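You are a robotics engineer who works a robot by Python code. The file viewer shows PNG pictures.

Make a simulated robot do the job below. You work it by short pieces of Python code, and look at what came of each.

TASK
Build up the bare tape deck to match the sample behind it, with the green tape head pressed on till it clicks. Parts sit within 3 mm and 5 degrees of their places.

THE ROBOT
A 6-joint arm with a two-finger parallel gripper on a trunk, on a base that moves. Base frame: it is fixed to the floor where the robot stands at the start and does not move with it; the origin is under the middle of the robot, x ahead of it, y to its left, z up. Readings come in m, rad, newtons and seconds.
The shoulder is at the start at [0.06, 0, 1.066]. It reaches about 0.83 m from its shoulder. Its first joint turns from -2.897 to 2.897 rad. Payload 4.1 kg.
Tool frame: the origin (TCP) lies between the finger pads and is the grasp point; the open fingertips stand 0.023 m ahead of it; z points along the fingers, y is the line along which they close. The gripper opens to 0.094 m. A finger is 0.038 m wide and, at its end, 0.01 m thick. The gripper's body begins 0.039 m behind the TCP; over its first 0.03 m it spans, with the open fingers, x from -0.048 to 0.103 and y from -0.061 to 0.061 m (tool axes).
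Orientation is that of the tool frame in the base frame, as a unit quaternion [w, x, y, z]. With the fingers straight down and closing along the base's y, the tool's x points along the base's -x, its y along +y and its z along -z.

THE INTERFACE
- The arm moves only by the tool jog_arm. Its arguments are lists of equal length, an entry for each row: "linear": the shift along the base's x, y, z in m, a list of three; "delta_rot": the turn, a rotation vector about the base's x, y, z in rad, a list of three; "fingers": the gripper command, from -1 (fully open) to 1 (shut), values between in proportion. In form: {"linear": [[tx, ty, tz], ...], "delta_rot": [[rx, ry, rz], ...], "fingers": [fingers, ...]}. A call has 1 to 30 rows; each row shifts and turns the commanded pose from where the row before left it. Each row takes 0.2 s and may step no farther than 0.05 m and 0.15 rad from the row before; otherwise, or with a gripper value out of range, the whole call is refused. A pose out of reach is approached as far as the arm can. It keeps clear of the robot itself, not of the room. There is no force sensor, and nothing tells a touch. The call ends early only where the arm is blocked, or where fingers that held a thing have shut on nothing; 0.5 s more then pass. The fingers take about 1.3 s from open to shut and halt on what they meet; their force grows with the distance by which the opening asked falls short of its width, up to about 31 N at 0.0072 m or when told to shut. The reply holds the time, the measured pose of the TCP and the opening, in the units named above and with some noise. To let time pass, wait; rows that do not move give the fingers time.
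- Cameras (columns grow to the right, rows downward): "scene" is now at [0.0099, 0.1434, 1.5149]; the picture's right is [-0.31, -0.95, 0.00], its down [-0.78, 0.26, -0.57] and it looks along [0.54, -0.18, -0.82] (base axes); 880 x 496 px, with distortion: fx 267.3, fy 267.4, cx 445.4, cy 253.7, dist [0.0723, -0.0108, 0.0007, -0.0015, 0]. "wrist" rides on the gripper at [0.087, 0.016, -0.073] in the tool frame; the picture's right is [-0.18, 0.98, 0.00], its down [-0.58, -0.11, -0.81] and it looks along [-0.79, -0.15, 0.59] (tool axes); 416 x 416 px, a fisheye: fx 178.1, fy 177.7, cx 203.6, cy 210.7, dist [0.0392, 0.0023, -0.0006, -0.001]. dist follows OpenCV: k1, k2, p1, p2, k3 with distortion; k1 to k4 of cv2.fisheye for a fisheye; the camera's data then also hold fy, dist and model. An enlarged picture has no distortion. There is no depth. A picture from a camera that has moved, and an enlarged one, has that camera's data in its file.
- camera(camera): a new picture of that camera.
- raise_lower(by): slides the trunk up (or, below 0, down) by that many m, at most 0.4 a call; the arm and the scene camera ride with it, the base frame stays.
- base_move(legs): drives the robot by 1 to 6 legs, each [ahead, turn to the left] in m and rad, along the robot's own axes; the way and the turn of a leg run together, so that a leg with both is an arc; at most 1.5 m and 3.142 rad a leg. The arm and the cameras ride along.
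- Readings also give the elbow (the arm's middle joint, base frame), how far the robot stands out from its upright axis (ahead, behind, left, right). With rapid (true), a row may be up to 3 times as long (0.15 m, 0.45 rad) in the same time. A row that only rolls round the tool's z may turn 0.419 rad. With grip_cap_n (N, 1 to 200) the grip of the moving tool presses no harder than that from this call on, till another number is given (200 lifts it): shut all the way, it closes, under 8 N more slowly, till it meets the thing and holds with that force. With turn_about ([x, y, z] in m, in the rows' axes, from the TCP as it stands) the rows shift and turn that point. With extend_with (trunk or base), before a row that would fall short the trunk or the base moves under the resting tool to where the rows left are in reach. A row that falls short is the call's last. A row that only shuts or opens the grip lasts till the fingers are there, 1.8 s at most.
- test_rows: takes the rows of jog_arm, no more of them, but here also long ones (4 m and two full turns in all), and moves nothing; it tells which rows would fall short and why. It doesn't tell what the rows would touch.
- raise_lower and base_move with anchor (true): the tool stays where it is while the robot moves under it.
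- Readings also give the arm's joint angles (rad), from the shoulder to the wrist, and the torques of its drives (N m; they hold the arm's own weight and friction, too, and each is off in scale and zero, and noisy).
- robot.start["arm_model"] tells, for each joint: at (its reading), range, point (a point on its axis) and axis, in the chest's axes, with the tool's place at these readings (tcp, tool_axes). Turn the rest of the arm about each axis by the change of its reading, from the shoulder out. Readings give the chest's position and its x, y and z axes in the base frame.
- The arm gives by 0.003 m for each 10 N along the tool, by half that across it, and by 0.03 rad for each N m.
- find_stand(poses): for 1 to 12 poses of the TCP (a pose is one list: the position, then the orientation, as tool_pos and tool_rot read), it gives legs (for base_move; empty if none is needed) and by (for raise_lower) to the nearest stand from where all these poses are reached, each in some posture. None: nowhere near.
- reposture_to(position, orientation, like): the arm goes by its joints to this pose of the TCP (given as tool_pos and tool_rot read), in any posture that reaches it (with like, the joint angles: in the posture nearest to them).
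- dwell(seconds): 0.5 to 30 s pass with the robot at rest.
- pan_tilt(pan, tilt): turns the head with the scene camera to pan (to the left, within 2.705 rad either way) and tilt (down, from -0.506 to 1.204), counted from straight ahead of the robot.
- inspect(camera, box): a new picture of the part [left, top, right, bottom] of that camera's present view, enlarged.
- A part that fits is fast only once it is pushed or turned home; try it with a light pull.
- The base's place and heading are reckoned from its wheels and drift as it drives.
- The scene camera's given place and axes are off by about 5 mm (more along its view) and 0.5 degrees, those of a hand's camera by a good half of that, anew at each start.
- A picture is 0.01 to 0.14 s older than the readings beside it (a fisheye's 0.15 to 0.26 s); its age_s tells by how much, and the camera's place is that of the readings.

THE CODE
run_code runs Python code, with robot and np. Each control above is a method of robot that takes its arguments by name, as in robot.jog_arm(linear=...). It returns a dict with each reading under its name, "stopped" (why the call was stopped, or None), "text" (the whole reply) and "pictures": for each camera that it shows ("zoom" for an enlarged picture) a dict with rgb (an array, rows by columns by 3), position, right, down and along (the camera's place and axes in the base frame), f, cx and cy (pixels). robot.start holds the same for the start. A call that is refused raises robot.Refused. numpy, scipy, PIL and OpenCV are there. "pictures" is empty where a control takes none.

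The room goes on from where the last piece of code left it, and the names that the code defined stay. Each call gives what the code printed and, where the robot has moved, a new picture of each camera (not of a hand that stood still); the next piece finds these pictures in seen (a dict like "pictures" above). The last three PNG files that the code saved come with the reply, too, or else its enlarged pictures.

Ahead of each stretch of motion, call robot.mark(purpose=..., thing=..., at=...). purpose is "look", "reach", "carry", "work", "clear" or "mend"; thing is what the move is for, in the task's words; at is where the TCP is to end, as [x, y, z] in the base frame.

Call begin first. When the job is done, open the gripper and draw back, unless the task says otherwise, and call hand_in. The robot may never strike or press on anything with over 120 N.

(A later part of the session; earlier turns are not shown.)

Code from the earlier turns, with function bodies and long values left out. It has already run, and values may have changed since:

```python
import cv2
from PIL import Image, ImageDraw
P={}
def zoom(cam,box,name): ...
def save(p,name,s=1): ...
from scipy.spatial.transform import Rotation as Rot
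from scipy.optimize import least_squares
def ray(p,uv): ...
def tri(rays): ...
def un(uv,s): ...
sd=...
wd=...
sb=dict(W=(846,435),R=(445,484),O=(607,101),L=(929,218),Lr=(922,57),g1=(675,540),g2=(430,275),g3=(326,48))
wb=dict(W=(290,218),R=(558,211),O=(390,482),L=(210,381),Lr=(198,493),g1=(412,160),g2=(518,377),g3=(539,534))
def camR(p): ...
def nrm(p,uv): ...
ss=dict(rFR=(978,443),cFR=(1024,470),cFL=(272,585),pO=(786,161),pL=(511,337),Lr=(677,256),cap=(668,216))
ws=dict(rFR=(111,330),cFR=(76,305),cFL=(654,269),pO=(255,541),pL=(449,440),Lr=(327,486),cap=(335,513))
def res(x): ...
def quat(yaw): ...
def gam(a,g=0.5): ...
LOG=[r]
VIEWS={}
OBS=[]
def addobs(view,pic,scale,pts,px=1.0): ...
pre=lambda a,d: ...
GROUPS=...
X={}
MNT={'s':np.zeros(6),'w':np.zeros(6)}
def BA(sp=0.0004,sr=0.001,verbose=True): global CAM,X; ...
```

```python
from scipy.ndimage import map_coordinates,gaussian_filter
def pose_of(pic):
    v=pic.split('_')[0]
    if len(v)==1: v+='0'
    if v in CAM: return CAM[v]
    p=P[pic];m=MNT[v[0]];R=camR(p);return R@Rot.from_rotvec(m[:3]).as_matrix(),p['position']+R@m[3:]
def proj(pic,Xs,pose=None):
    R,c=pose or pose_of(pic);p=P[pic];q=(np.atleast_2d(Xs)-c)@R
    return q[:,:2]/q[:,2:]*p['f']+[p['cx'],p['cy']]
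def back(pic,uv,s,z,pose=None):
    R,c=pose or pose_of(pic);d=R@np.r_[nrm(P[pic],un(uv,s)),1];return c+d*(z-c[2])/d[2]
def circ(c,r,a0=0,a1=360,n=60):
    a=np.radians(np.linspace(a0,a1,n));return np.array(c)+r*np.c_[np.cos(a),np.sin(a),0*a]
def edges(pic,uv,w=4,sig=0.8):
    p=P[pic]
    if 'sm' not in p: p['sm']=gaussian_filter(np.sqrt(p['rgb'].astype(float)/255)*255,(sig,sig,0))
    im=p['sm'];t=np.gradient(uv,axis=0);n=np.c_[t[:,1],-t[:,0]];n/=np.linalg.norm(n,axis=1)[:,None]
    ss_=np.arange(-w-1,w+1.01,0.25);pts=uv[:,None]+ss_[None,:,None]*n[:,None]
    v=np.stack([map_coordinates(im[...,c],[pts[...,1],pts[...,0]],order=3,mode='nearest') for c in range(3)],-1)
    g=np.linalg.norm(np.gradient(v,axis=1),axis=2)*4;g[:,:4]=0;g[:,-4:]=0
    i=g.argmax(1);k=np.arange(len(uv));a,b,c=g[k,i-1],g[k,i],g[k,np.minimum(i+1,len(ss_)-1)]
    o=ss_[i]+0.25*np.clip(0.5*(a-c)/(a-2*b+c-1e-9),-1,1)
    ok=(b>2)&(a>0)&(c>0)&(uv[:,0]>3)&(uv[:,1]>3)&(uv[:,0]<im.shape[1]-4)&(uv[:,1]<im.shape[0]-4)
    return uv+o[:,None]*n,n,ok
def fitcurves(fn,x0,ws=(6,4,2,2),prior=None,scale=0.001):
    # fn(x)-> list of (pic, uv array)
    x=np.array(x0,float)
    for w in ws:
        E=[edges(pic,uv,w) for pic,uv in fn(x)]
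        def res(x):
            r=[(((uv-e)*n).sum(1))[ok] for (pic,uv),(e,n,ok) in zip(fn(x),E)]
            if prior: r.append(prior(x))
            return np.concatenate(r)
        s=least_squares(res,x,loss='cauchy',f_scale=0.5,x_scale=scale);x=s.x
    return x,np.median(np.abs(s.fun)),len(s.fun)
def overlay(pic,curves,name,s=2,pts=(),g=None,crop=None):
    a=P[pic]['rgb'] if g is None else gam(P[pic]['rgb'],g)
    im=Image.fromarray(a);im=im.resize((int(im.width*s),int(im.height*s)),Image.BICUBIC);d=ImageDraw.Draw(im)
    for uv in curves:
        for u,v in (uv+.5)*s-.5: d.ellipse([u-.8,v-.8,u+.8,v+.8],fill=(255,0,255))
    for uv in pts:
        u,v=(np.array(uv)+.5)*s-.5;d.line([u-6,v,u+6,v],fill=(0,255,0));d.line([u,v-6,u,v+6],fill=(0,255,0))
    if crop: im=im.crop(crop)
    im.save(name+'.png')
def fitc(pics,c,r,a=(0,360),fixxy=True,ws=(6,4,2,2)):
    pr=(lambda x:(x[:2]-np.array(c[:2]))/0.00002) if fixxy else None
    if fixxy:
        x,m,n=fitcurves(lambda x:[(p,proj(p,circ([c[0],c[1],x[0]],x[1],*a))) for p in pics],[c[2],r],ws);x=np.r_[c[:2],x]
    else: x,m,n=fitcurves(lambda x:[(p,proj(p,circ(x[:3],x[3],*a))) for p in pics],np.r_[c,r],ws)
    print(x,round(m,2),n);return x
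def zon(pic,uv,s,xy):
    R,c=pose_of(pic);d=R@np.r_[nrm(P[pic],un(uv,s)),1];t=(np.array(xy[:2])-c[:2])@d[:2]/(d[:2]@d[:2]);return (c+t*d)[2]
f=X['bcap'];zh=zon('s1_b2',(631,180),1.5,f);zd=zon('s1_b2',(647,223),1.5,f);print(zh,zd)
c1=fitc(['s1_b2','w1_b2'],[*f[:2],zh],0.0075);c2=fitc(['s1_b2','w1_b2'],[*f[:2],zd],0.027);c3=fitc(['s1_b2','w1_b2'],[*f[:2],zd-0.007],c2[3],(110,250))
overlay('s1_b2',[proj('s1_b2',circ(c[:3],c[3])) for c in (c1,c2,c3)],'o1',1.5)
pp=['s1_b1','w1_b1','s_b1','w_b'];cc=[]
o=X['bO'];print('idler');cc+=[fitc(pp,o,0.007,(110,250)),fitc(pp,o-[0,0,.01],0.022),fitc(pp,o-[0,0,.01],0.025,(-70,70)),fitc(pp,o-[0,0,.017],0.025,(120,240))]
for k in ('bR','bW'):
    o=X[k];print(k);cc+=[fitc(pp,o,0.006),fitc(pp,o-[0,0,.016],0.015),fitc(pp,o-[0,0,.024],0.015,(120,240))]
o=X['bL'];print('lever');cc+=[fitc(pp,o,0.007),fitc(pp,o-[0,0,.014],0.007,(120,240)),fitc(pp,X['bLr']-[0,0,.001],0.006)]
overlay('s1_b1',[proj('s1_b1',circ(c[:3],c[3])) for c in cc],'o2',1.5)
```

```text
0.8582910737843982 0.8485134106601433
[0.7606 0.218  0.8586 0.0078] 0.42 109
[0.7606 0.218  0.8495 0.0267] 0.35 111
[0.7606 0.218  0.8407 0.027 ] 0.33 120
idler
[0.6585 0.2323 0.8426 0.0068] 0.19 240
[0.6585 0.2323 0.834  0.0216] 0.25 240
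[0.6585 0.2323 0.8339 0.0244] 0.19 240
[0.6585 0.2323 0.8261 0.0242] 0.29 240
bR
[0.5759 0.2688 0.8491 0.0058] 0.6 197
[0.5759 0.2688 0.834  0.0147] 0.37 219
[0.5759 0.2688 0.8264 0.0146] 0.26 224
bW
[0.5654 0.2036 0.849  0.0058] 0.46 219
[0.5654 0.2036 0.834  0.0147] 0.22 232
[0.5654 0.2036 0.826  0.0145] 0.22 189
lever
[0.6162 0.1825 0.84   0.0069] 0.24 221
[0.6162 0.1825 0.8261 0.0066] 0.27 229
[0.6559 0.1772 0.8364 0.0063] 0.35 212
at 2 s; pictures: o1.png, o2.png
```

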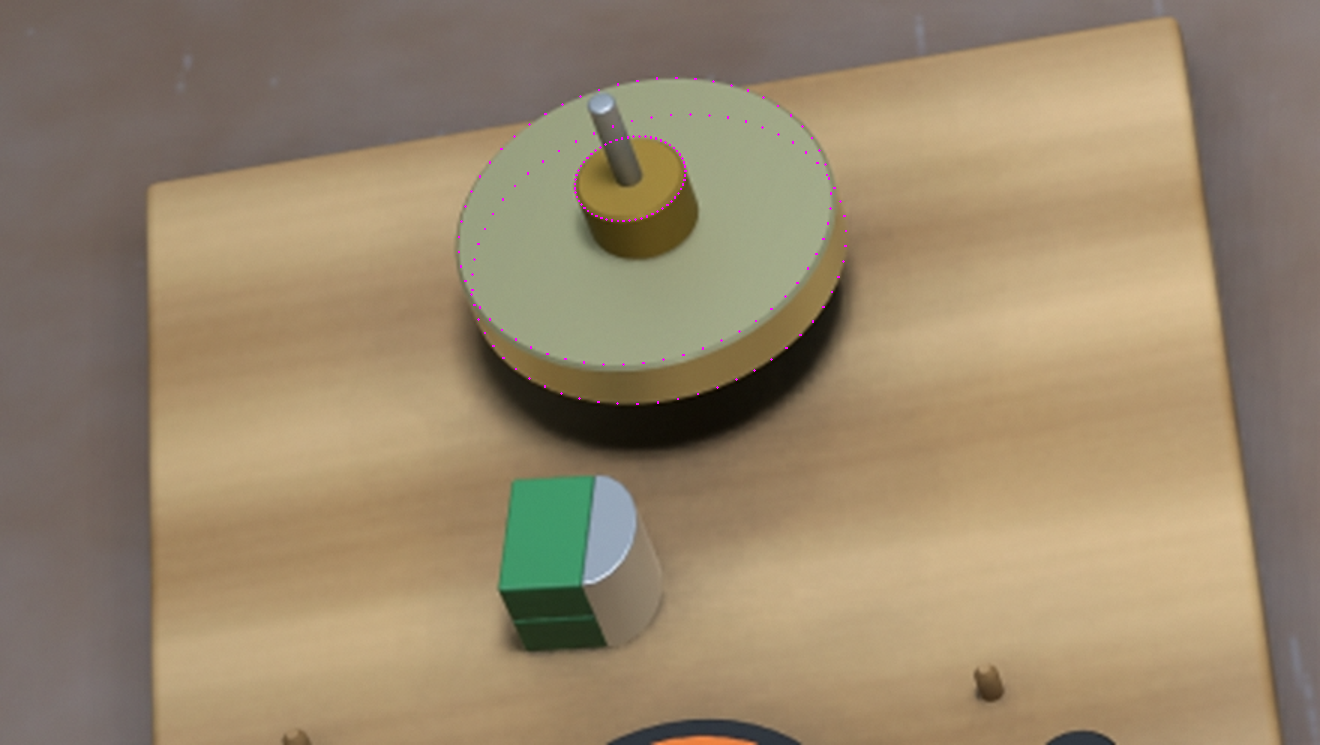

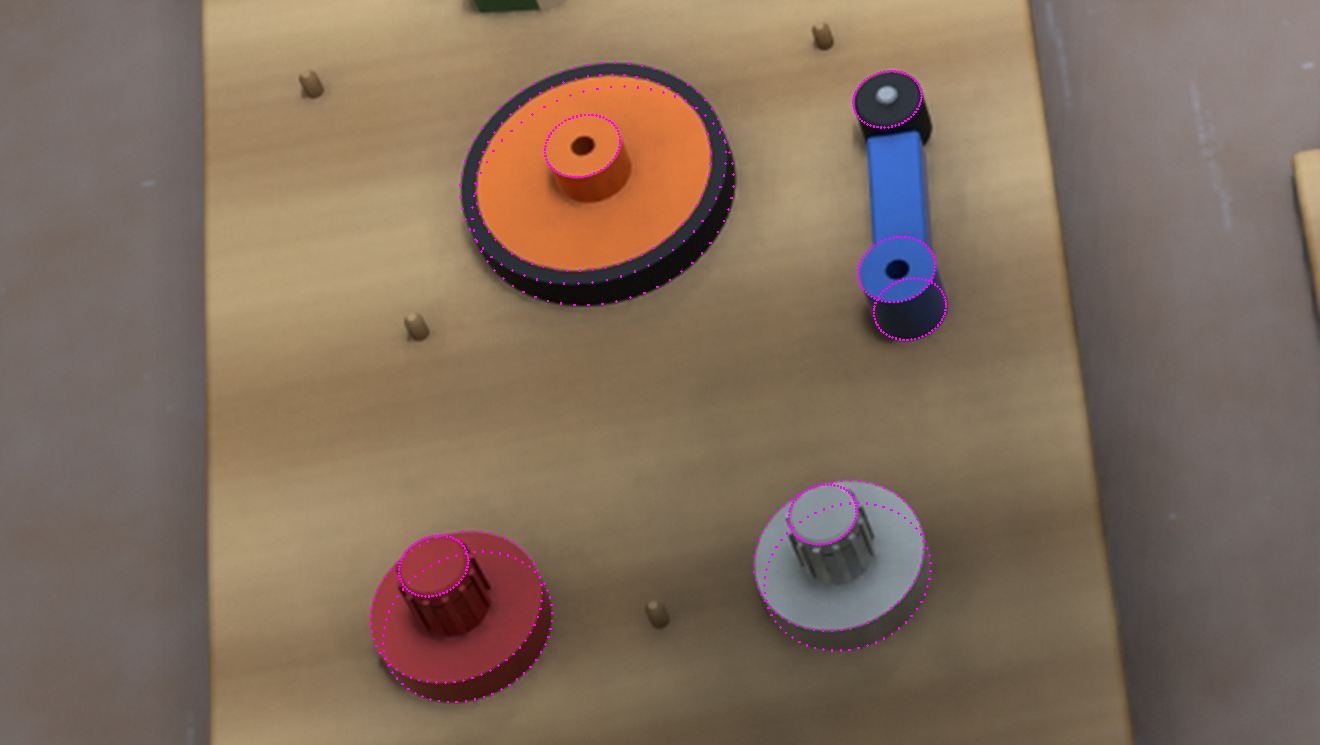

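```python
CMD=dict(p=np.array([0.5738,0.1405,1.1630]),R=Rot.identity(),gap=0.094)
fg=lambda g:float(np.clip(1-g/0.047,-1,1))
def plan(pts,yaw=None,gap=None,v=0.04,rad=0.03,n=None,R=None,turn=(0,1),gspan=(0,0.8)):
    W=[CMD['p']]+[np.array(p,float) for p in pts];path=[W[0]]
    for i in range(1,len(W)-1):
        a,b,c=W[i-1:i+2];la,lc=np.linalg.norm(a-b),np.linalg.norm(c-b)
        p0=b+(a-b)/la*min(rad,la*.5);p2=b+(c-b)/lc*min(rad,lc*.5)
        path+=[(1-t)**2*p0+2*t*(1-t)*b+t*t*p2 for t in np.linspace(0,1,15)]
    path=np.array(path+[W[-1]]);s=np.r_[0,np.cumsum(np.linalg.norm(np.diff(path,axis=0),axis=1))]
    if R is None: R=CMD['R'] if yaw is None else Rot.from_euler('z',yaw)
    rv=(R*CMD['R'].inv()).as_rotvec()
    if n is None: n=int(max(2,np.ceil(1.5*s[-1]/v),np.ceil(1.5*np.linalg.norm(rv)/0.14/(turn[1]-turn[0]))))
    t=np.linspace(0,1,n+1);u=3*t*t-2*t**3
    q=np.stack([np.interp(u*s[-1],s,path[:,k]) for k in range(3)],1)
    w=np.clip((u-turn[0])/(turn[1]-turn[0]),0,1)
    g1=CMD['gap'] if gap is None else gap
    gs=CMD['gap']+(g1-CMD['gap'])*np.clip((u[1:]-gspan[0])/(gspan[1]-gspan[0]),0,1)
    return dict(linear=np.diff(q,axis=0).tolist(),delta_rot=(np.diff(w)[:,None]*rv).tolist(),fingers=[fg(g) for g in gs]),dict(p=W[-1],R=R,gap=g1)
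def show(r):
    print('stopped',r['stopped'],'t',r['time_s'],'cmd',CMD['p'],'pos',r['tool_pos'],'rot',r['tool_rot'],'gap',r['finger_gap']);print(' q',r['joint angles'],'tau',r['joint torques'],'trunk',r['trunk travel left (down, up)'])
    ex=[l for l in r['text'].split('\n') if l.split(':')[0] not in robot.start]
    if ex: print(ex)
def go(pts,cap=None,**k):
    rows,end=plan(pts,**k)
    if cap: rows['grip_cap_n']=cap
    r=robot.jog_arm(**rows);CMD.update(end);LOG.append(r);r['cmd']=dict(CMD);show(r);return r
def grip(gap,cap=None):
    k=dict(grip_cap_n=cap) if cap else {}
    r=robot.jog_arm(linear=[[0,0,0]],delta_rot=[[0,0,0]],fingers=[fg(gap)],**k);CMD['gap']=gap;LOG.append(r);r['cmd']=dict(CMD);show(r);return r
T=[0.762,0.218,0.925]
rows,_=plan([[0.745,0.211,0.99],T],gap=0.034,rad=0.06);print(len(rows['fingers']),robot.test_rows(**rows)['text'])
robot.mark(purpose='reach',thing='flywheel',at=T)
r=go([[0.745,0.211,0.99],T],gap=0.034,rad=0.06);print(r['pictures'].keys())
```

```text
12 every row is in reach
stopped None t 4.4 cmd [0.762 0.218 0.925] pos [0.7657, 0.2187, 0.9268] rot [-0.002, -0.001, 1.0, 0.0] gap 0.0344
 q [-0.382, 0.892, 0.0, 1.183, 0.0, 1.07, 0.384] tau [0.5, -20.57, -0.16, -6.88, 0.03, -0.08, -0.01] trunk [-0.496, 0.094]
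["joints allow a turn about the tool's z of: [2.618, -3.316]"]
dict_keys([])
at 4 s; pictures: scene, wrist
```

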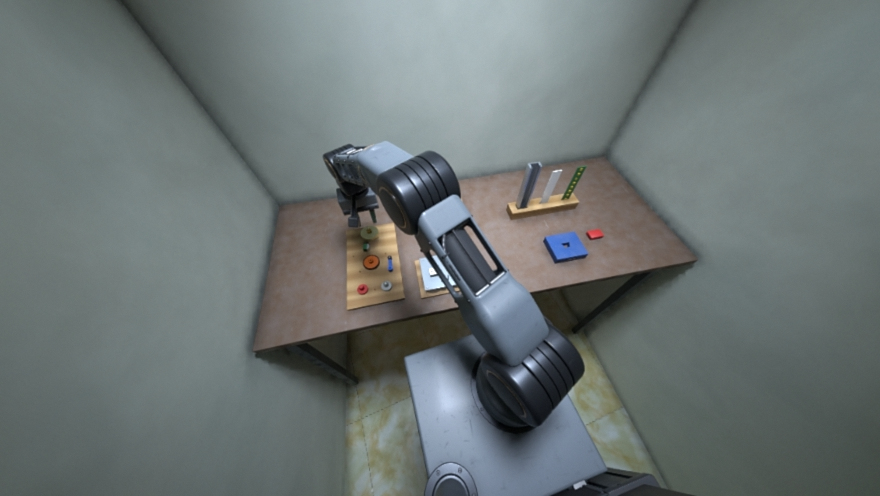

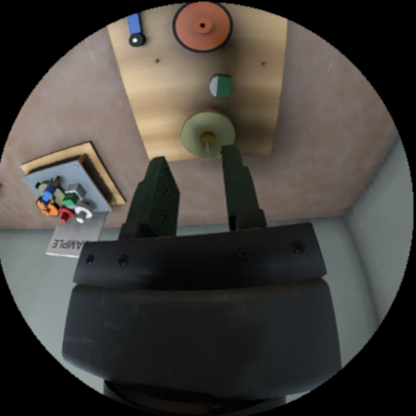

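```python
def now(cam):
    p=robot.camera(camera=cam)['pictures'][cam];m=MNT[cam[0]];R=camR(p)
    return p,(R@Rot.from_rotvec(m[:3]).as_matrix(),p['position']+R@m[3:])
def rawpx(cam,Xs,pp=None):
    p,(R,c)=pp or now(cam);q=(np.atleast_2d(Xs)-c)@R
    K=np.array([[p['f'],0,p['cx']],[0,p['fy'],p['cy']],[0,0,1]])
    if cam=='wrist': return cv2.fisheye.projectPoints(q[None].astype(float),np.zeros(3),np.zeros(3),K,p['dist'])[0][0]
    return cv2.projectPoints(q.astype(float),np.zeros(3),np.zeros(3),K,p['dist'])[0][:,0]
def zoomat(name,Xs,m=8):
    cam='wrist' if name[0]=='w' else 'scene';uv=rawpx(cam,Xs);W,H=(416,416) if cam=='wrist' else (880,496)
    lo=np.maximum(uv.min(0)-m,0);hi=np.minimum(uv.max(0)+m,[W,H]);return zoom(cam,[*lo,*hi],name)
print({a:b for a,b in seen['wrist'].items() if a!='rgb'});print({a:b for a,b in seen['scene'].items() if a!='rgb'})
zoom('wrist',[165,70,255,162],'w2_fly');save(P['w2_fly'],'w2_fly',2.5)
zoom('wrist',[125,15,215,68],'w2_b');save(P['w2_b'],'w2_b',2.5)
zoom('wrist',[40,150,115,225],'w2_samp');save(P['w2_samp'],'w2_samp',2.5)
```

```text
{'position': array([0.6774, 0.2345, 0.9992]), 'right': array([ 0.1818,  0.9833, -0.0008]), 'down': array([ 0.5833, -0.1073,  0.8051]), 'along': array([ 0.7916, -0.1468, -0.5931]), 'f': 178.1, 'cx': 203.6, 'cy': 210.7, 'fy': 177.7, 'dist': array([ 0.0392,  0.0023, -0.0006, -0.001 ]), 'model': 'fisheye', 'age_s': 0.19}
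{'position': array([0.1789, 0.1438, 1.5149]), 'right': array([-0.3122, -0.95  ,  0.    ]), 'down': array([-0.7819,  0.257 , -0.568 ]), 'along': array([ 0.5396, -0.1774, -0.8231]), 'f': 267.3, 'cx': 445.4, 'cy': 253.7, 'fy': 267.4, 'dist': array([ 0.0723, -0.0108,  0.0007, -0.0015,  0.    ]), 'model': 'radial', 'age_s': 0.025}
at 4 s; pictures: w2_fly.png, w2_b.png, w2_samp.png
```

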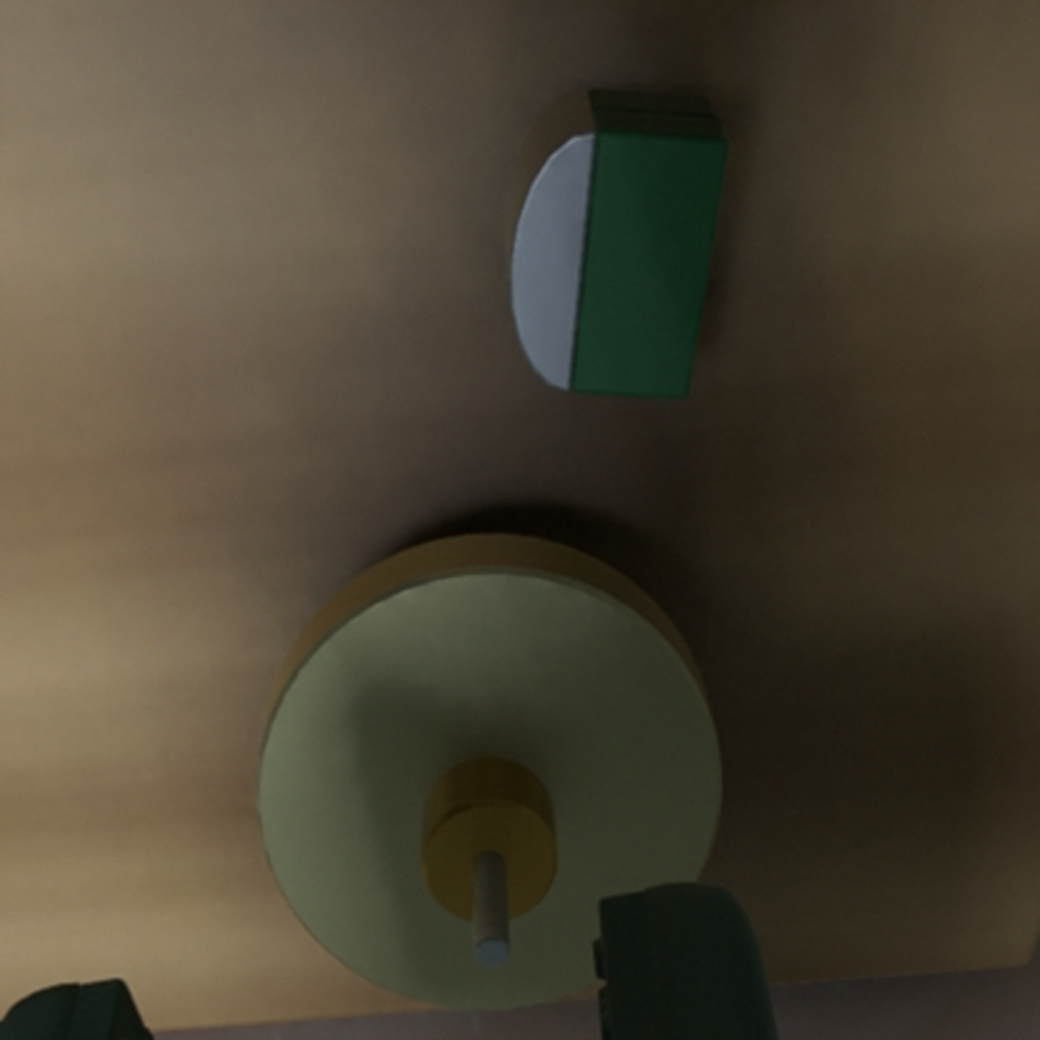

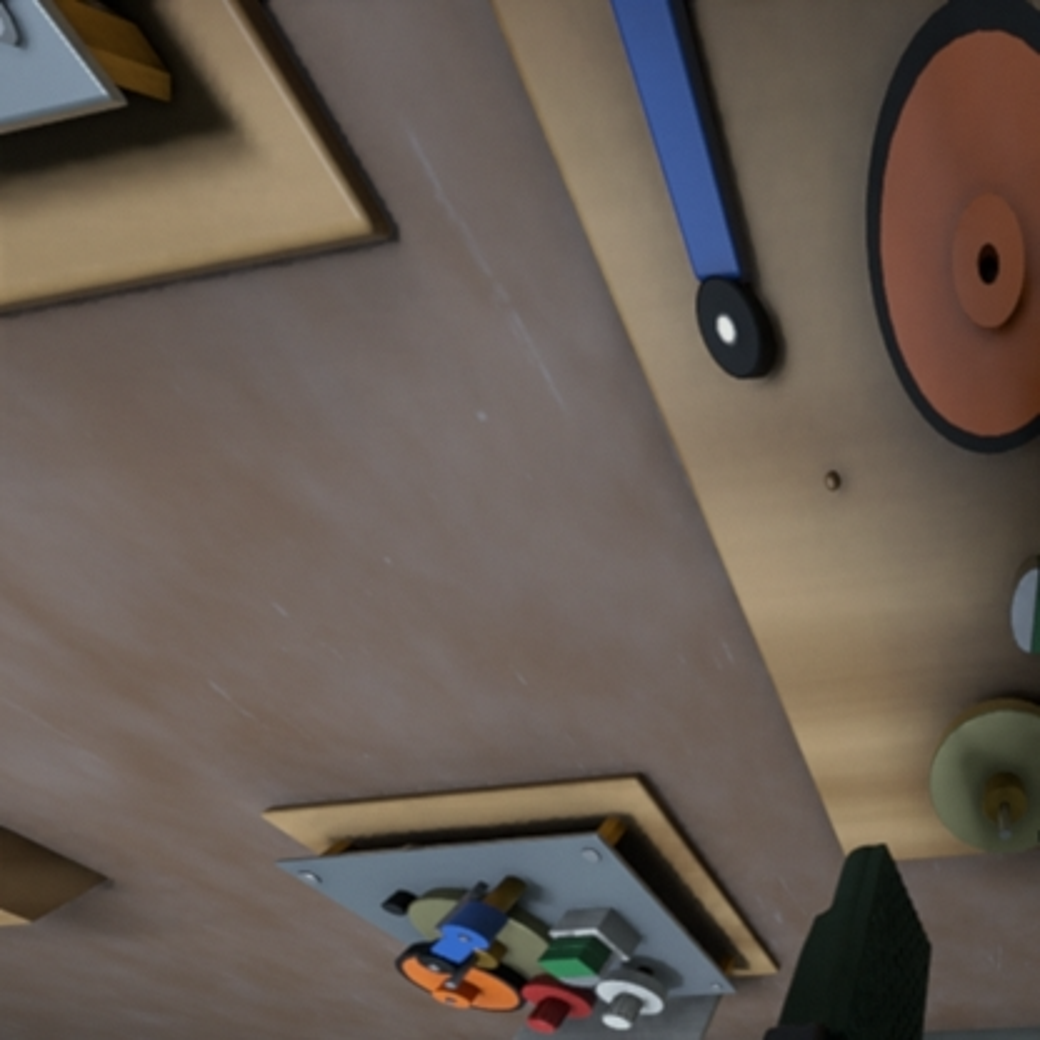

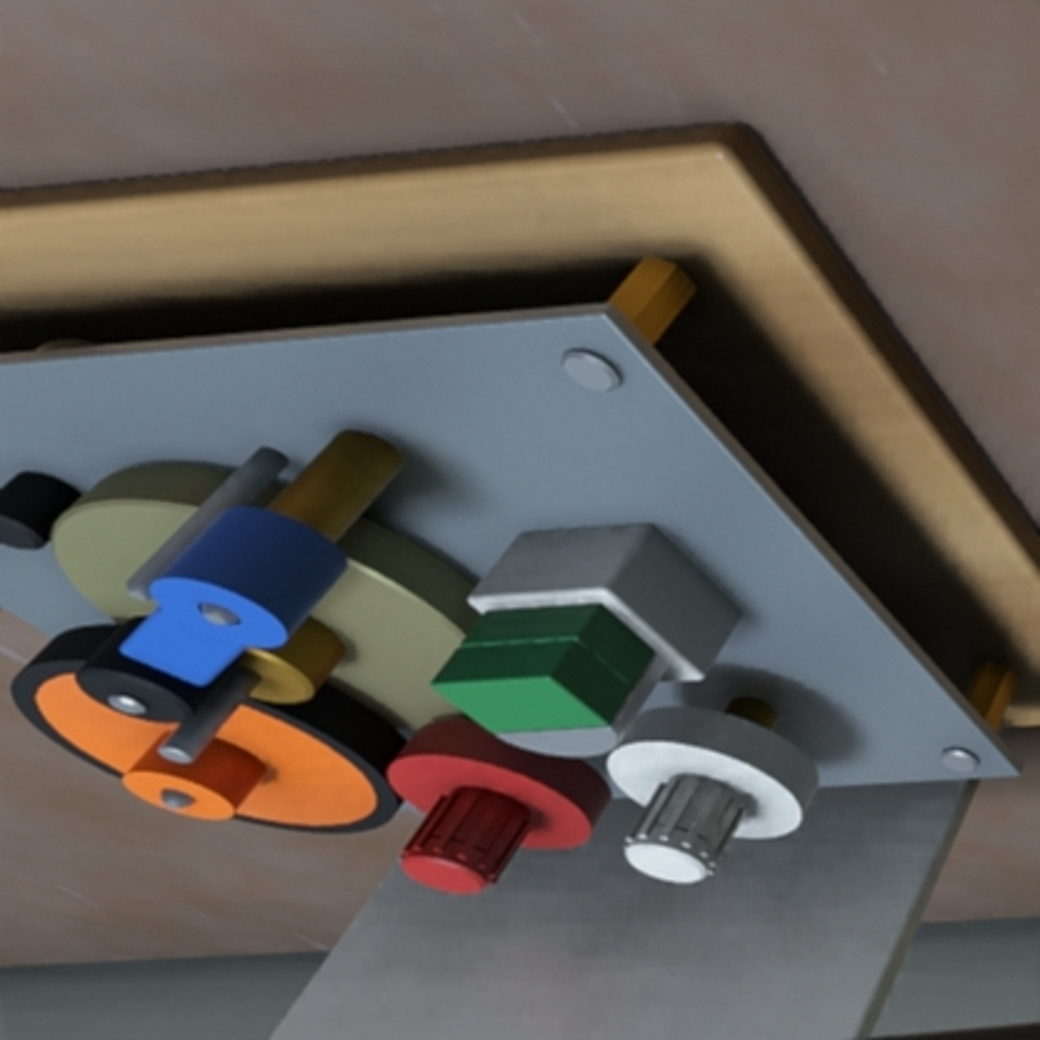

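```python
addobs('w2','w2_fly',2.5,dict(bcap=(491.5,953),gA=(727,140),gB=(597,133),gC=(571,390),gD=(688,398)),1.3)
addobs('w2','w2_b',2.5,dict(bO=(989,264),bLr=(726,329),cBL=(113,98),ScFR=(277,863),SrFR=(308,879)),1.3)
addobs('w2','w2_samp',2.5,pre('S',dict(rFL=(589,372),rBL=(959,761),cFL=(604,315),cBL=(1017,775),pL=(217,617),Lr=(125,705),cap=(175,754),pO=(175,801),W=(665,863),R=(444,874),gFR=(432,684),gFL=(548,675),gBL=(608,726),gBR=(492,733))),1.5)
BA(sp=0.0006,sr=0.0012)
zoom('scene',[338,205,400,256],'s2_fly');save(gam(P['s2_fly']['rgb'],.7),'s2_fly',1.5)
zoom('wrist',[138,135,248,200],'w2_f');save(gam(P['w2_f']['rgb'],.6),'w2_f',2.5)
zoom('scene',[340,251,410,297],'s2_b1');save(P['s2_b1'],'s2_b1',1.5)
```

```text
cost 97.84342691543904 n 420 rms 0.6197913762415755
mount s [-0.0046 -0.0086 -0.0018 -0.0014  0.0071 -0.0093] [0.0013 0.002  0.0029 0.0028 0.0026 0.0028]
mount w [ 0.0004 -0.0036  0.0032 -0.0011  0.0011  0.004 ] [0.0012 0.0025 0.0024 0.0026 0.0026 0.0026]
odo [-0.0024  0.0009  0.0009]
s0 [ 0.0006 -0.     -0.      0.0007 -0.0002 -0.0002]
w0 [-0.0007 -0.0018 -0.0003 -0.0007  0.0002  0.0007]
s1 [-0.0005  0.0001  0.0001 -0.0008  0.0003  0.0003]
w1 [ 0.0012  0.0009  0.      0.0017 -0.0003 -0.0005]
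w2 [-0.0005  0.0009 -0.     -0.0008  0.     -0.0003]
SLr [ 0.7922 -0.0466  0.8644] [0.0029 0.0028 0.0028]
SR [ 0.8406 -0.0426  0.8653] [0.003  0.0029 0.0028]
SW [0.8446 0.0001 0.8655] [0.0029 0.0029 0.0028]
ScBL [0.8749 0.0357 0.829 ] [0.003  0.0029 0.0028]
ScBR [ 0.86  -0.116  0.829] [0.0031 0.0029 0.0028]
ScFL [0.7644 0.047  0.829 ] [0.0028 0.0028 0.0028]
ScFR [ 0.7496 -0.105   0.8289] [0.0029 0.0028 0.0028]
Scap [ 0.8013 -0.0475  0.8668] [0.0029 0.0028 0.0028]
SgBL [0.8129 0.018  0.8618] [0.0029 0.0028 0.0028]
SgBR [ 0.8111 -0.0019  0.8618] [0.0029 0.0028 0.0028]
SgFL [0.8008 0.0196 0.8618] [0.0028 0.0028 0.0028]
SgFR [ 0.7994 -0.0003  0.8618] [0.0029 0.0028 0.0028]
SpL [ 0.7779 -0.0088  0.8657] [0.0028 0.0028 0.0028]
SpO [ 0.8184 -0.0768  0.8603] [0.003  0.0029 0.0028]
SpS [ 0.7763 -0.0255  0.8596] [0.0029 0.0028 0.0028]
SrBL [0.8656 0.0293 0.8313] [0.0029 0.0029 0.0028]
SrFL [0.7712 0.0386 0.8313] [0.0028 0.0028 0.0028]
SrFR [ 0.7578 -0.0981  0.8313] [0.0029 0.0028 0.0028]
bL [0.6241 0.1827 0.8244] [0.0027 0.0027 0.0029]
bLr [0.6648 0.1771 0.8229] [0.0027 0.0027 0.0028]
bO [0.6682 0.2341 0.8268] [0.0027 0.0027 0.0028]
bR [0.5827 0.2721 0.8337] [0.0027 0.0027 0.0028]
bW [0.5717 0.2047 0.8337] [0.0026 0.0026 0.0028]
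bcap [0.7744 0.2191 0.8601] [0.0028 0.0028 0.0028]
bg1 [0.5735 0.2386 0.8151] [0.0026 0.0027 0.0028]
bg2 [0.6475 0.2721 0.8151] [0.0027 0.0027 0.0028]
bg3 [0.7095 0.2841 0.8151] [0.0027 0.0027 0.0028]
bush [0.5527 0.0074 0.831 ] [0.0027 0.0027 0.0028]
cBL [0.6258 0.091  0.8289] [0.0027 0.0027 0.0028]
cBR [ 0.6109 -0.061   0.829 ] [0.0028 0.0027 0.0028]
cFL [0.5159 0.1021 0.8289] [0.0026 0.0027 0.0028]
cFR [ 0.501  -0.0502  0.829 ] [0.0027 0.0027 0.0028]
gA [0.7184 0.2507 0.8255] [0.0027 0.0027 0.0028]
gB [0.7157 0.2392 0.8255] [0.0027 0.0027 0.0028]
gC [0.7349 0.2346 0.8256] [0.0027 0.0027 0.0028]
gD [0.7377 0.2461 0.8255] [0.0027 0.0027 0.0028]
h1 [0.5576 0.0689 0.8525] [0.0027 0.0027 0.0028]
h2 [0.5566 0.0588 0.8525] [0.0027 0.0027 0.0028]
kBL [0.5722 0.0741 0.8454] [0.0027 0.0027 0.0028]
kBR [0.5699 0.0507 0.8454] [0.0027 0.0027 0.0028]
kFL [0.5507 0.0765 0.8454] [0.0027 0.0027 0.0028]
kFR [0.5483 0.0529 0.8454] [0.0027 0.0027 0.0028]
pL [0.5293 0.0462 0.8656] [0.0027 0.0027 0.0028]
pO [ 0.5699 -0.022   0.8603] [0.0027 0.0027 0.0028]
pR [0.5917 0.0125 0.8587] [0.0027 0.0027 0.0028]
pS [0.5278 0.0294 0.8596] [0.0027 0.0027 0.0028]
pW [0.5961 0.0552 0.8586] [0.0027 0.0027 0.0028]
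rBL [0.6172 0.0842 0.8313] [0.0027 0.0027 0.0028]
rBR [ 0.6037 -0.0525  0.8313] [0.0028 0.0027 0.0028]
rFL [0.5226 0.0935 0.8313] [0.0026 0.0027 0.0028]
rFR [ 0.5093 -0.0432  0.8313] [0.0027 0.0027 0.0028]
at 4 s; pictures: s2_fly.png, w2_f.png, s2_b1.png
```

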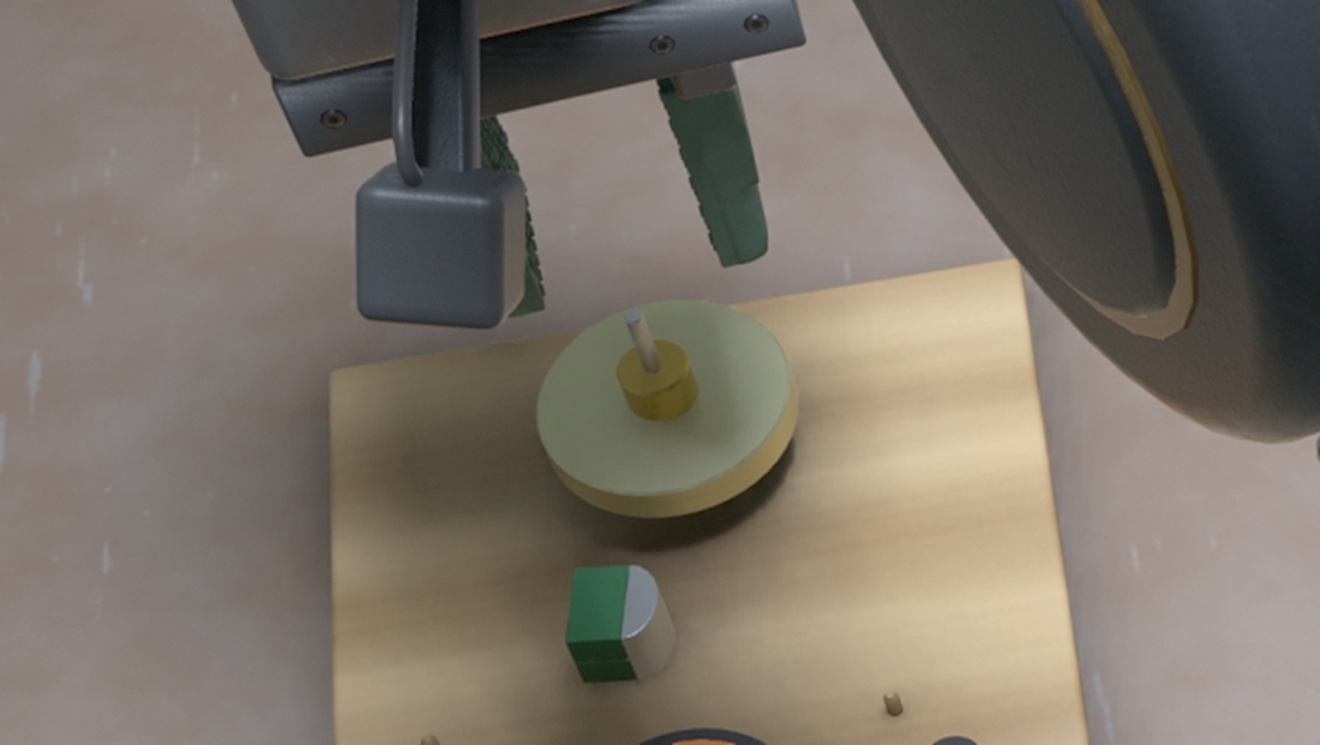

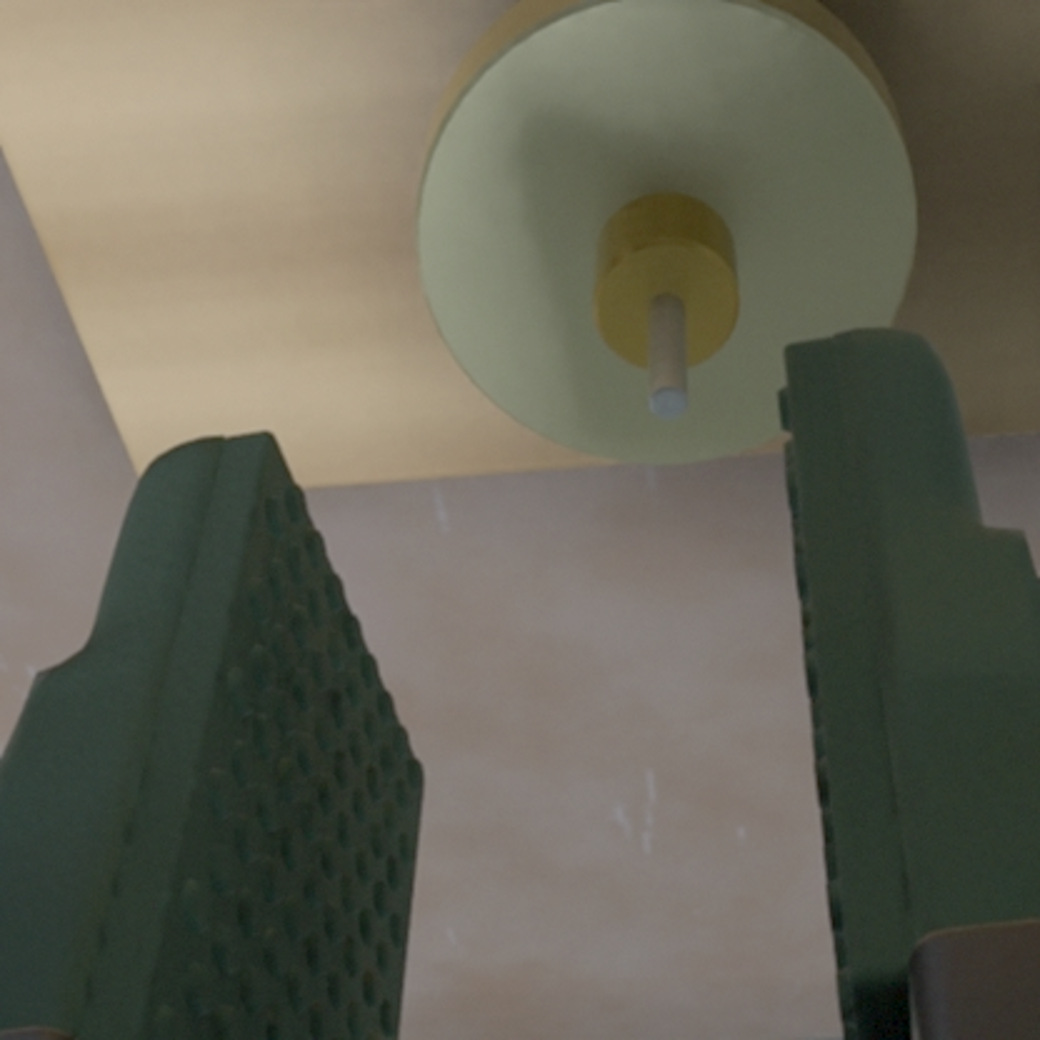

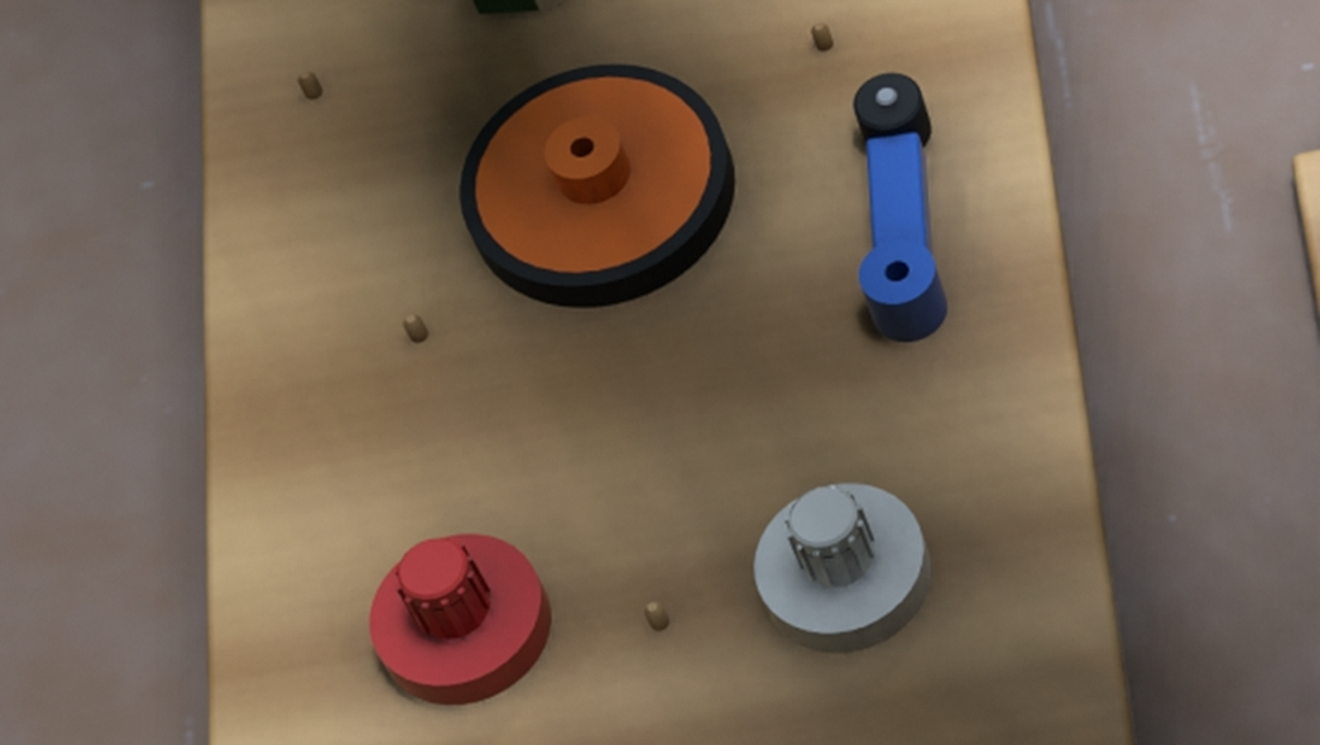

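```python
addobs('s2','s2_fly',1.5,dict(bcap=(633,317),gA=(566,642),gB=(622,639),gC=(630,566),gD=(575,569),fR=(724,267),fL=(544,308)))
addobs('s2','s2_b1',1.5,pre('b',dict(W=(822.5,516),R=(433,568),O=(581.5,147.5),L=(896.5,271),Lr=(885.5,95.5),g1=(653.5,607),g2=(411,320),g3=(306,76.5))))
addobs('w2','w2_f',2.5,dict(fR=(271,432),fL=(785,346)),2)
BA(sp=0.0005,sr=0.001,verbose=False)
print(X['fR'],X['fL'],X['bcap'])
R0=np.diag([-1.,1,-1])
FO=[('w_f1',2,(551,150),1,-1,.0939),('w_f1',2,(728,403),-1,-1,.0939),('w_f2',2,(145,198),1,1,.0939),('w2_f',2.5,(271,432),1,-1,.0344),('w2_f',2.5,(424,768),-1,-1,.0344),('w2_f',2.5,(785,346),1,1,.0344)]
Rc0=R0.T@CAM['w2'][0]
def rf(x):
    R=Rot.from_rotvec(x[:3]).as_matrix()@Rc0;r=[x[:3]/0.003,[(x[7]-0.019)/0.002]]
    for pic,s,uv,sx,sy,g in FO:
        q=R.T@(np.array([sx*x[7],sy*(g/2+x[6]),0.023])-x[3:6]);r.append((q[:2]/q[2]-nrm(P[pic],un(uv,s)))/0.002)
    return np.concatenate(r)
s=least_squares(rf,[0,0,0,0.087,0.016,-0.073,0,0.019],x_scale=.001);print(s.x,s.fun)
R,c=CAM['w2'];print('tcp by cam',c-R0@s.x[3:6],'cam',c)
print(LOG[-1]['text'])
f=X['bcap'];pp=['s1_b2','w1_b2','w2_fly','s2_fly']
c1=fitc(pp,f-[0,0,.0175],0.008);c2=fitc(pp,f-[0,0,.027],0.0275);c3=fitc(pp,f-[0,0,.0355],0.0278,(125,235))
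overlay('w2_fly',[proj('w2_fly',circ(c[:3],c[3])) for c in (c1,c2,c3)],'o1',2.5,g=.6)
```

```text
cost 109.76444100231474 n 454 rms 0.6262783908574729
mount s [-0.0043 -0.0085 -0.0024 -0.0014  0.0074 -0.0096] [0.0011 0.0018 0.0027 0.0027 0.0026 0.0027]
mount w [ 0.0001 -0.0033  0.0032 -0.0011  0.0012  0.0041] [0.0011 0.0023 0.0023 0.0026 0.0026 0.0026]
odo [-0.0024  0.001   0.0006]
s0 [ 0.0007 -0.0001 -0.0003  0.0007 -0.0003 -0.0002]
w0 [-0.0009 -0.0016 -0.0001 -0.0008  0.0003  0.0007]
s1 [-0.0002 -0.0001 -0.0003 -0.0006  0.0003  0.0003]
w1 [ 0.0009  0.0006 -0.0001  0.0015 -0.0003 -0.0005]
w2 [-0.      0.001   0.     -0.0006 -0.     -0.0003]
s2 [-0.0004  0.0002  0.0007 -0.0003  0.     -0.    ]
outlier w0 bg2 [0.6241 2.5014]
[0.7424 0.1949 0.903 ] [0.7417 0.2319 0.9041] [0.7748 0.2191 0.8599]
[-0.0002 -0.0005  0.0003  0.0783  0.0187 -0.0689  0.0008  0.018 ] [-0.0525 -0.1544  0.115  -0.4887  0.2188  0.0323 -0.3155 -1.4765 -0.0417 -0.597   0.4946  0.15   -0.4727  1.8507 -0.0411  0.136 ]
tcp by cam [0.7589 0.214  0.9285] cam [0.6805 0.2327 0.9974]
time_s: 4.4
tool_pos: [0.7657, 0.2187, 0.9268]
tool_rot: [-0.002, -0.001, 1.0, 0.0]
finger_gap: 0.0344
joint angles: [-0.382, 0.892, 0.0, 1.183, 0.0, 1.07, 0.384]
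joint torques: [0.5, -20.57, -0.16, -6.88, 0.03, -0.08, -0.01]
elbow: [0.4751, 0.1008, 1.2373]
joints allow a turn about the tool's z of: [2.618, -3.316]
trunk travel left (down, up): [-0.496, 0.094]
robot x, y, heading: [0.1673, -0.003, -0.0]
stands out: [0.647, 0.255, 0.273, 0.268]
chest position: [0.1684, 0.0008, 1.0665]
chest axes: [[1.0, 0.002, 0.0], [-0.002, 1.0, 0.0], [0.0, 0.0, 1.0]]
head pan, tilt: [-0.319, 0.967]
[0.7748 0.2191 0.8422 0.0081] 0.23 208
[0.7748 0.2191 0.8322 0.0283] 0.3 179
[0.7748 0.2191 0.8238 0.0281] 0.14 238
at 4 s; pictures: o1.png
```

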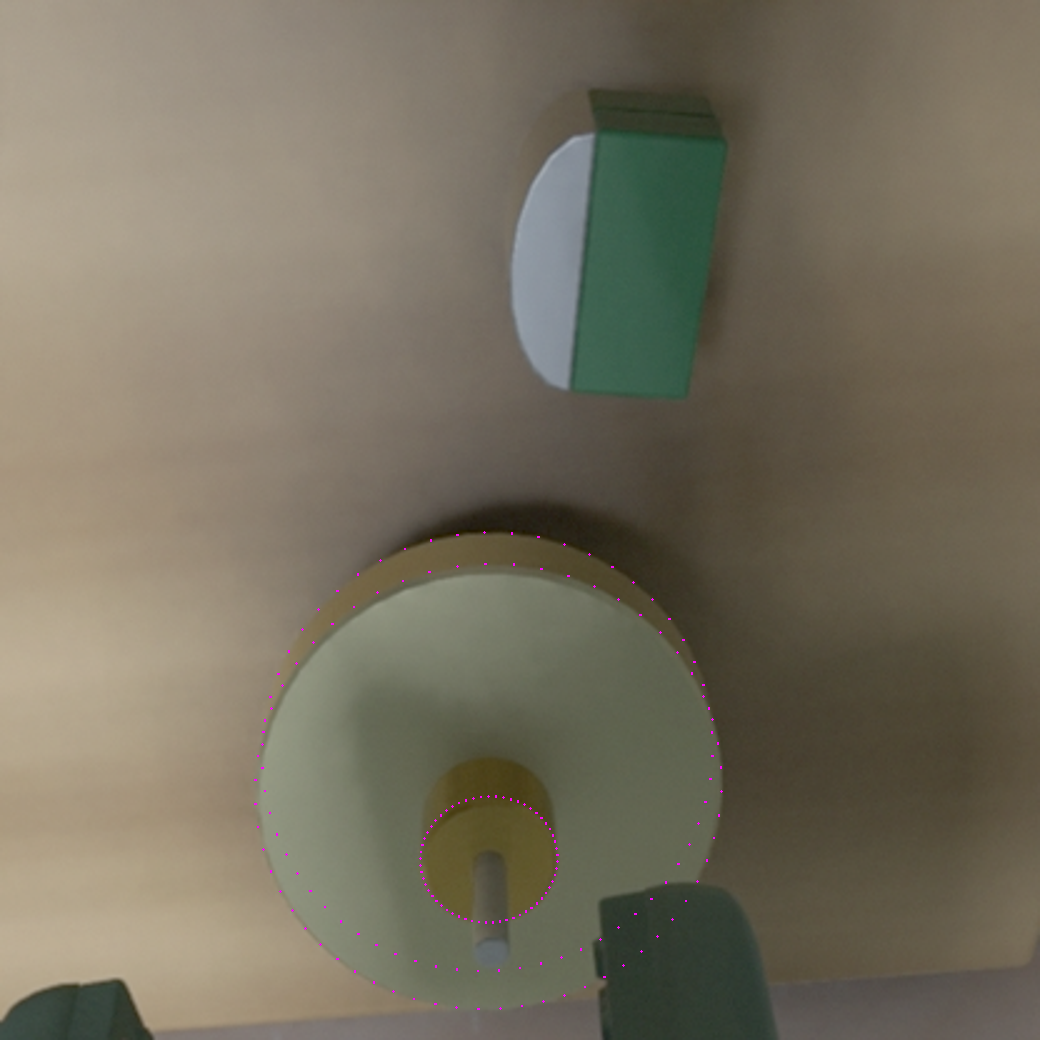

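```python
a_=np.arcsin(0.1817);b_=np.arcsin(0.5926)
_r=np.array([-np.sin(a_),np.cos(a_),0]);_al=np.array([-np.cos(a_)*np.cos(b_),-np.sin(a_)*np.cos(b_),np.sin(b_)])
RN=np.c_[_r,np.cross(_al,_r),_al];CN=np.array([0.0874,0.016,-0.073])
def BA(sp=0.0005,sr=0.001,verbose=True,sf=1e-5):
    global X,CAM,RT,CT
    cnt={}
    for o in OBS: cnt[o[1]]=cnt.get(o[1],0)+1
    names=sorted(k for k in cnt if cnt[k]>1); vs=list(VIEWS)
    ob=[o for o in OBS if o[1] in names]
    vi=np.array([vs.index(o[0]) for o in ob]);ni=np.array([names.index(o[1]) for o in ob]);M=np.array([o[2] for o in ob]);S=np.array([o[3] for o in ob]);isw=np.array([o[0][0]=='w' for o in ob])*1
    X0=[]
    for n in names:
        if n in X: X0.append(X[n]);continue
        o=[o for o in ob if o[1]==n][-1];v=VIEWS[o[0]];d=v['R']@np.r_[o[2],1];X0.append(v['c']+d*(0.84-v['c'][2])/d[2])
    nv=len(vs);B0=19;off=B0+6*nv
    G=[[names.index(n) for n in g if n in names] for g in GROUPS]
    VR=np.array([VIEWS[k]['R'] for k in vs]);VC=np.array([VIEWS[k]['c'] for k in vs]);vw=np.array([VIEWS[k]['cam']=='w' for k in vs])*1;v0=np.array([VIEWS[k]['stand']==0 for k in vs])
    wv=np.array([3. if k in('w1','s1') else 1. for k in vs])[:,None]
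    FM=np.array([nrm(P[pic],un(uv,s)) for pic,s,uv,*_ in FO]);FS=np.array([o[3:] for o in FO])
    def cams(x):
        m=x[:12].reshape(2,6)[vw];e=x[B0:off].reshape(-1,6)
        R=Rot.from_rotvec(e[:,:3]).as_matrix()@VR@Rot.from_rotvec(m[:,:3]).as_matrix();c=VC+np.einsum('nij,nj->ni',VR,m[:,3:])+e[:,3:]
        B=Rot.from_euler('z',x[14]).as_matrix();R[v0]=B@R[v0];c[v0]=c[v0]@B.T+np.r_[x[12:14],0]
        return R,c
    def rp(x):
        Rs,cs=cams(x);Xs=x[off:].reshape(-1,3)
        q=np.einsum('nji,nj->ni',Rs[vi],Xs[ni]-cs[vi]);return (q[:,:2]/q[:,2:]*(1+x[15:17][isw])[:,None]-M)/S[:,None]
    def res(x):
        Xs=x[off:].reshape(-1,3);e=x[B0:off].reshape(-1,6)/wv
        r=[x[0:3]/0.009,x[3:6]/[0.005,.005,.015],x[6:9]/0.005,x[9:12]/[0.003,.003,.009],x[12:14]/0.004,x[14:15]/0.005,x[15:17]/sf,x[17:19]/0.002,(e[:,:3]/sr).ravel(),(e[:,3:]/sp).ravel(),rp(x).ravel()]
        R=RN@Rot.from_rotvec(x[6:9]).as_matrix();c=CN+RN@x[9:12]
        q=(np.c_[FS[:,0]*(0.019+x[18]),FS[:,1]*(FS[:,2]/2+x[17]),0.023+0*FS[:,0]]-c)@R;r.append(((q[:,:2]/q[:,2:]-FM)/0.002).ravel())
        for g in G:
            if len(g)>1: z=Xs[g,2];r.append((z-z.mean())/0.0001)
        return np.concatenate(r)
    s=least_squares(res,np.r_[np.zeros(off),np.ravel(X0)],x_scale=0.001,method='lm')
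    sdv=np.sqrt(np.diag(np.linalg.inv(s.jac.T@s.jac)))
    X=dict(zip(names,s.x[off:].reshape(-1,3)));MNT['s']=s.x[:6];MNT['w']=s.x[6:12]
    RT=RN@Rot.from_rotvec(s.x[6:9]).as_matrix();CT=CN+RN@s.x[9:12]
    Rs,cs=cams(s.x);CAM={k:(Rs[i],cs[i]) for i,k in enumerate(vs)}
    r=rp(s.x);print('cost',s.cost,'n',r.size,'rms',r.std())
    print('mount s',s.x[:6],sdv[:6]);print('mount w',s.x[6:12],sdv[6:12]);print('odo',s.x[12:15],'f',s.x[15:17],sdv[15:17],'fing',s.x[17:19],'CT',CT)
    for i,k in enumerate(vs): print(k,s.x[B0+6*i:B0+6+6*i])
    for o,rr in zip(ob,r):
        if np.abs(rr).max()>2.5: print('outlier',o[0],o[1],rr)
    if verbose: print('; '.join(f'{n} {X[n]}' for n in names))
BA(sf=0.01,verbose=False);print(X['bcap'],X['fR'],X['fL'],np.linalg.norm(X['cFL']-X['cFR']));BA()
```

```text
cost 99.04498643944719 n 454 rms 0.6110186325812973
mount s [-0.0032 -0.0116 -0.0036 -0.006   0.0055 -0.0051] [0.0024 0.002  0.0021 0.0015 0.0015 0.0045]
mount w [-0.0006 -0.0019  0.0025  0.0041  0.0015  0.009 ] [0.0016 0.002  0.0017 0.0002 0.0003 0.0008]
odo [-0.0011  0.0006  0.0008] f [0.0058 0.0029] [0.0063 0.0025] fing [ 0.0008 -0.0009] CT [ 0.0786  0.0185 -0.0688]
s0 [ 0.0005 -0.0002 -0.0004  0.0002 -0.0001 -0.    ]
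w0 [-0.0004 -0.0011  0.0002 -0.0003  0.0001  0.0002]
s1 [-0.0005 -0.     -0.0005 -0.0005  0.0006  0.0004]
w1 [ 0.0018  0.0028  0.0003  0.0034 -0.0006 -0.0009]
w2 [ 0.      0.0008 -0.0002 -0.0001 -0.0001 -0.0001]
s2 [-0.0003  0.0002  0.0005 -0.0002  0.0001 -0.    ]
outlier w0 bg2 [0.5857 2.5819]
[0.7803 0.2235 0.858 ] [0.748  0.1994 0.9009] [0.7472 0.2361 0.9022] 0.1522087643080118
cost 99.73382292397504 n 454 rms 0.6129023029119666
mount s [-0.0055 -0.0107 -0.0035 -0.0063  0.0042 -0.0025] [0.0012 0.0018 0.0021 0.0014 0.001  0.0017]
mount w [ 0.0005 -0.0022  0.0026  0.0041  0.0016  0.0091] [0.0012 0.002  0.0017 0.0002 0.0002 0.0008]
odo [-0.0009  0.0006  0.0006] f [0. 0.] [0. 0.] fing [ 0.0008 -0.0009] CT [ 0.0785  0.0185 -0.0689]
s0 [ 0.0006 -0.0001 -0.0003  0.0002 -0.0001 -0.    ]
w0 [-0.0005 -0.0011  0.0002 -0.0002  0.0001  0.0003]
s1 [-0.0005  0.     -0.0006 -0.0003  0.0005  0.0004]
w1 [ 0.0017  0.0027  0.0001  0.0037 -0.0007 -0.0008]
w2 [ 0.0002  0.0009 -0.0003 -0.0002 -0.0001 -0.0002]
s2 [-0.0004  0.0001  0.0005 -0.0001  0.0001 -0.0001]
outlier w0 bg2 [0.6066 2.5677]
SLr [ 0.798  -0.0412  0.8621]; SR [ 0.8462 -0.0371  0.863 ]; SW [0.8501 0.0054 0.8632]; ScBL [0.8802 0.041  0.8268]; ScBR [ 0.8655 -0.1102  0.8268]; ScFL [0.7701 0.0521 0.8268]; ScFR [ 0.7556 -0.0994  0.8267]; Scap [ 0.8071 -0.0421  0.8645]; SgBL [0.8186 0.0232 0.8595]; SgBR [0.8167 0.0034 0.8595]; SgFL [0.8065 0.0248 0.8596]; SgFR [0.8051 0.0049 0.8595]; SpL [ 0.7837 -0.0036  0.8633]; SpO [ 0.8241 -0.0713  0.8579]; SpS [ 0.7822 -0.0202  0.8573]; SrBL [0.871  0.0346 0.8291]; SrFL [0.777  0.0437 0.8291]; SrFR [ 0.7638 -0.0925  0.8291]; bL [0.6303 0.1871 0.8222]; bLr [0.6707 0.1816 0.8208]; bO [0.6741 0.2384 0.8246]; bR [0.5888 0.2761 0.8315]; bW [0.5779 0.2089 0.8315]; bcap [0.78   0.2236 0.8578]; bg1 [0.5797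 0.2427 0.813 ]; bg2 [0.6535 0.2763 0.813 ]; bg3 [0.7152 0.2884 0.813 ]; bush [0.5593 0.0121 0.8287]; cBL [0.632  0.0956 0.8268]; cBR [ 0.6174 -0.0559  0.8268]; cFL [0.5224 0.1064 0.8268]; cFR [ 0.5078 -0.0454  0.8268]; fL [0.7471 0.2362 0.9019]; fR [0.7478 0.1994 0.9008]; gA [0.7242 0.255  0.8233]; gB [0.7215 0.2435 0.8233]; gC [0.7406 0.2389 0.8233]; gD [0.7435 0.2505 0.8233]; h1 [0.5642 0.0734 0.8502]; h2 [0.5632 0.0633 0.8502]; kBL [0.5787 0.0787 0.8431]; kBR [0.5764 0.0554 0.8431]; kFL [0.5572 0.081  0.8431]; kFR [0.5549 0.0574 0.8431]; pL [0.536  0.0507 0.8633]; pO [ 0.5766 -0.0172  0.8579]; pR [0.5983 0.0172 0.8563]; pS [0.5345 0.0339 0.8573]; pW [0.6026 0.0598 0.8563]; rBL [0.6235 0.0888 0.8291]; rBR [ 0.6102 -0.0474  0.8291]; rFL [0.5292 0.0979 0.8291]; rFR [ 0.5161 -0.0385  0.8291]
at 4 s; pictures: none, as the robot has not moved
```

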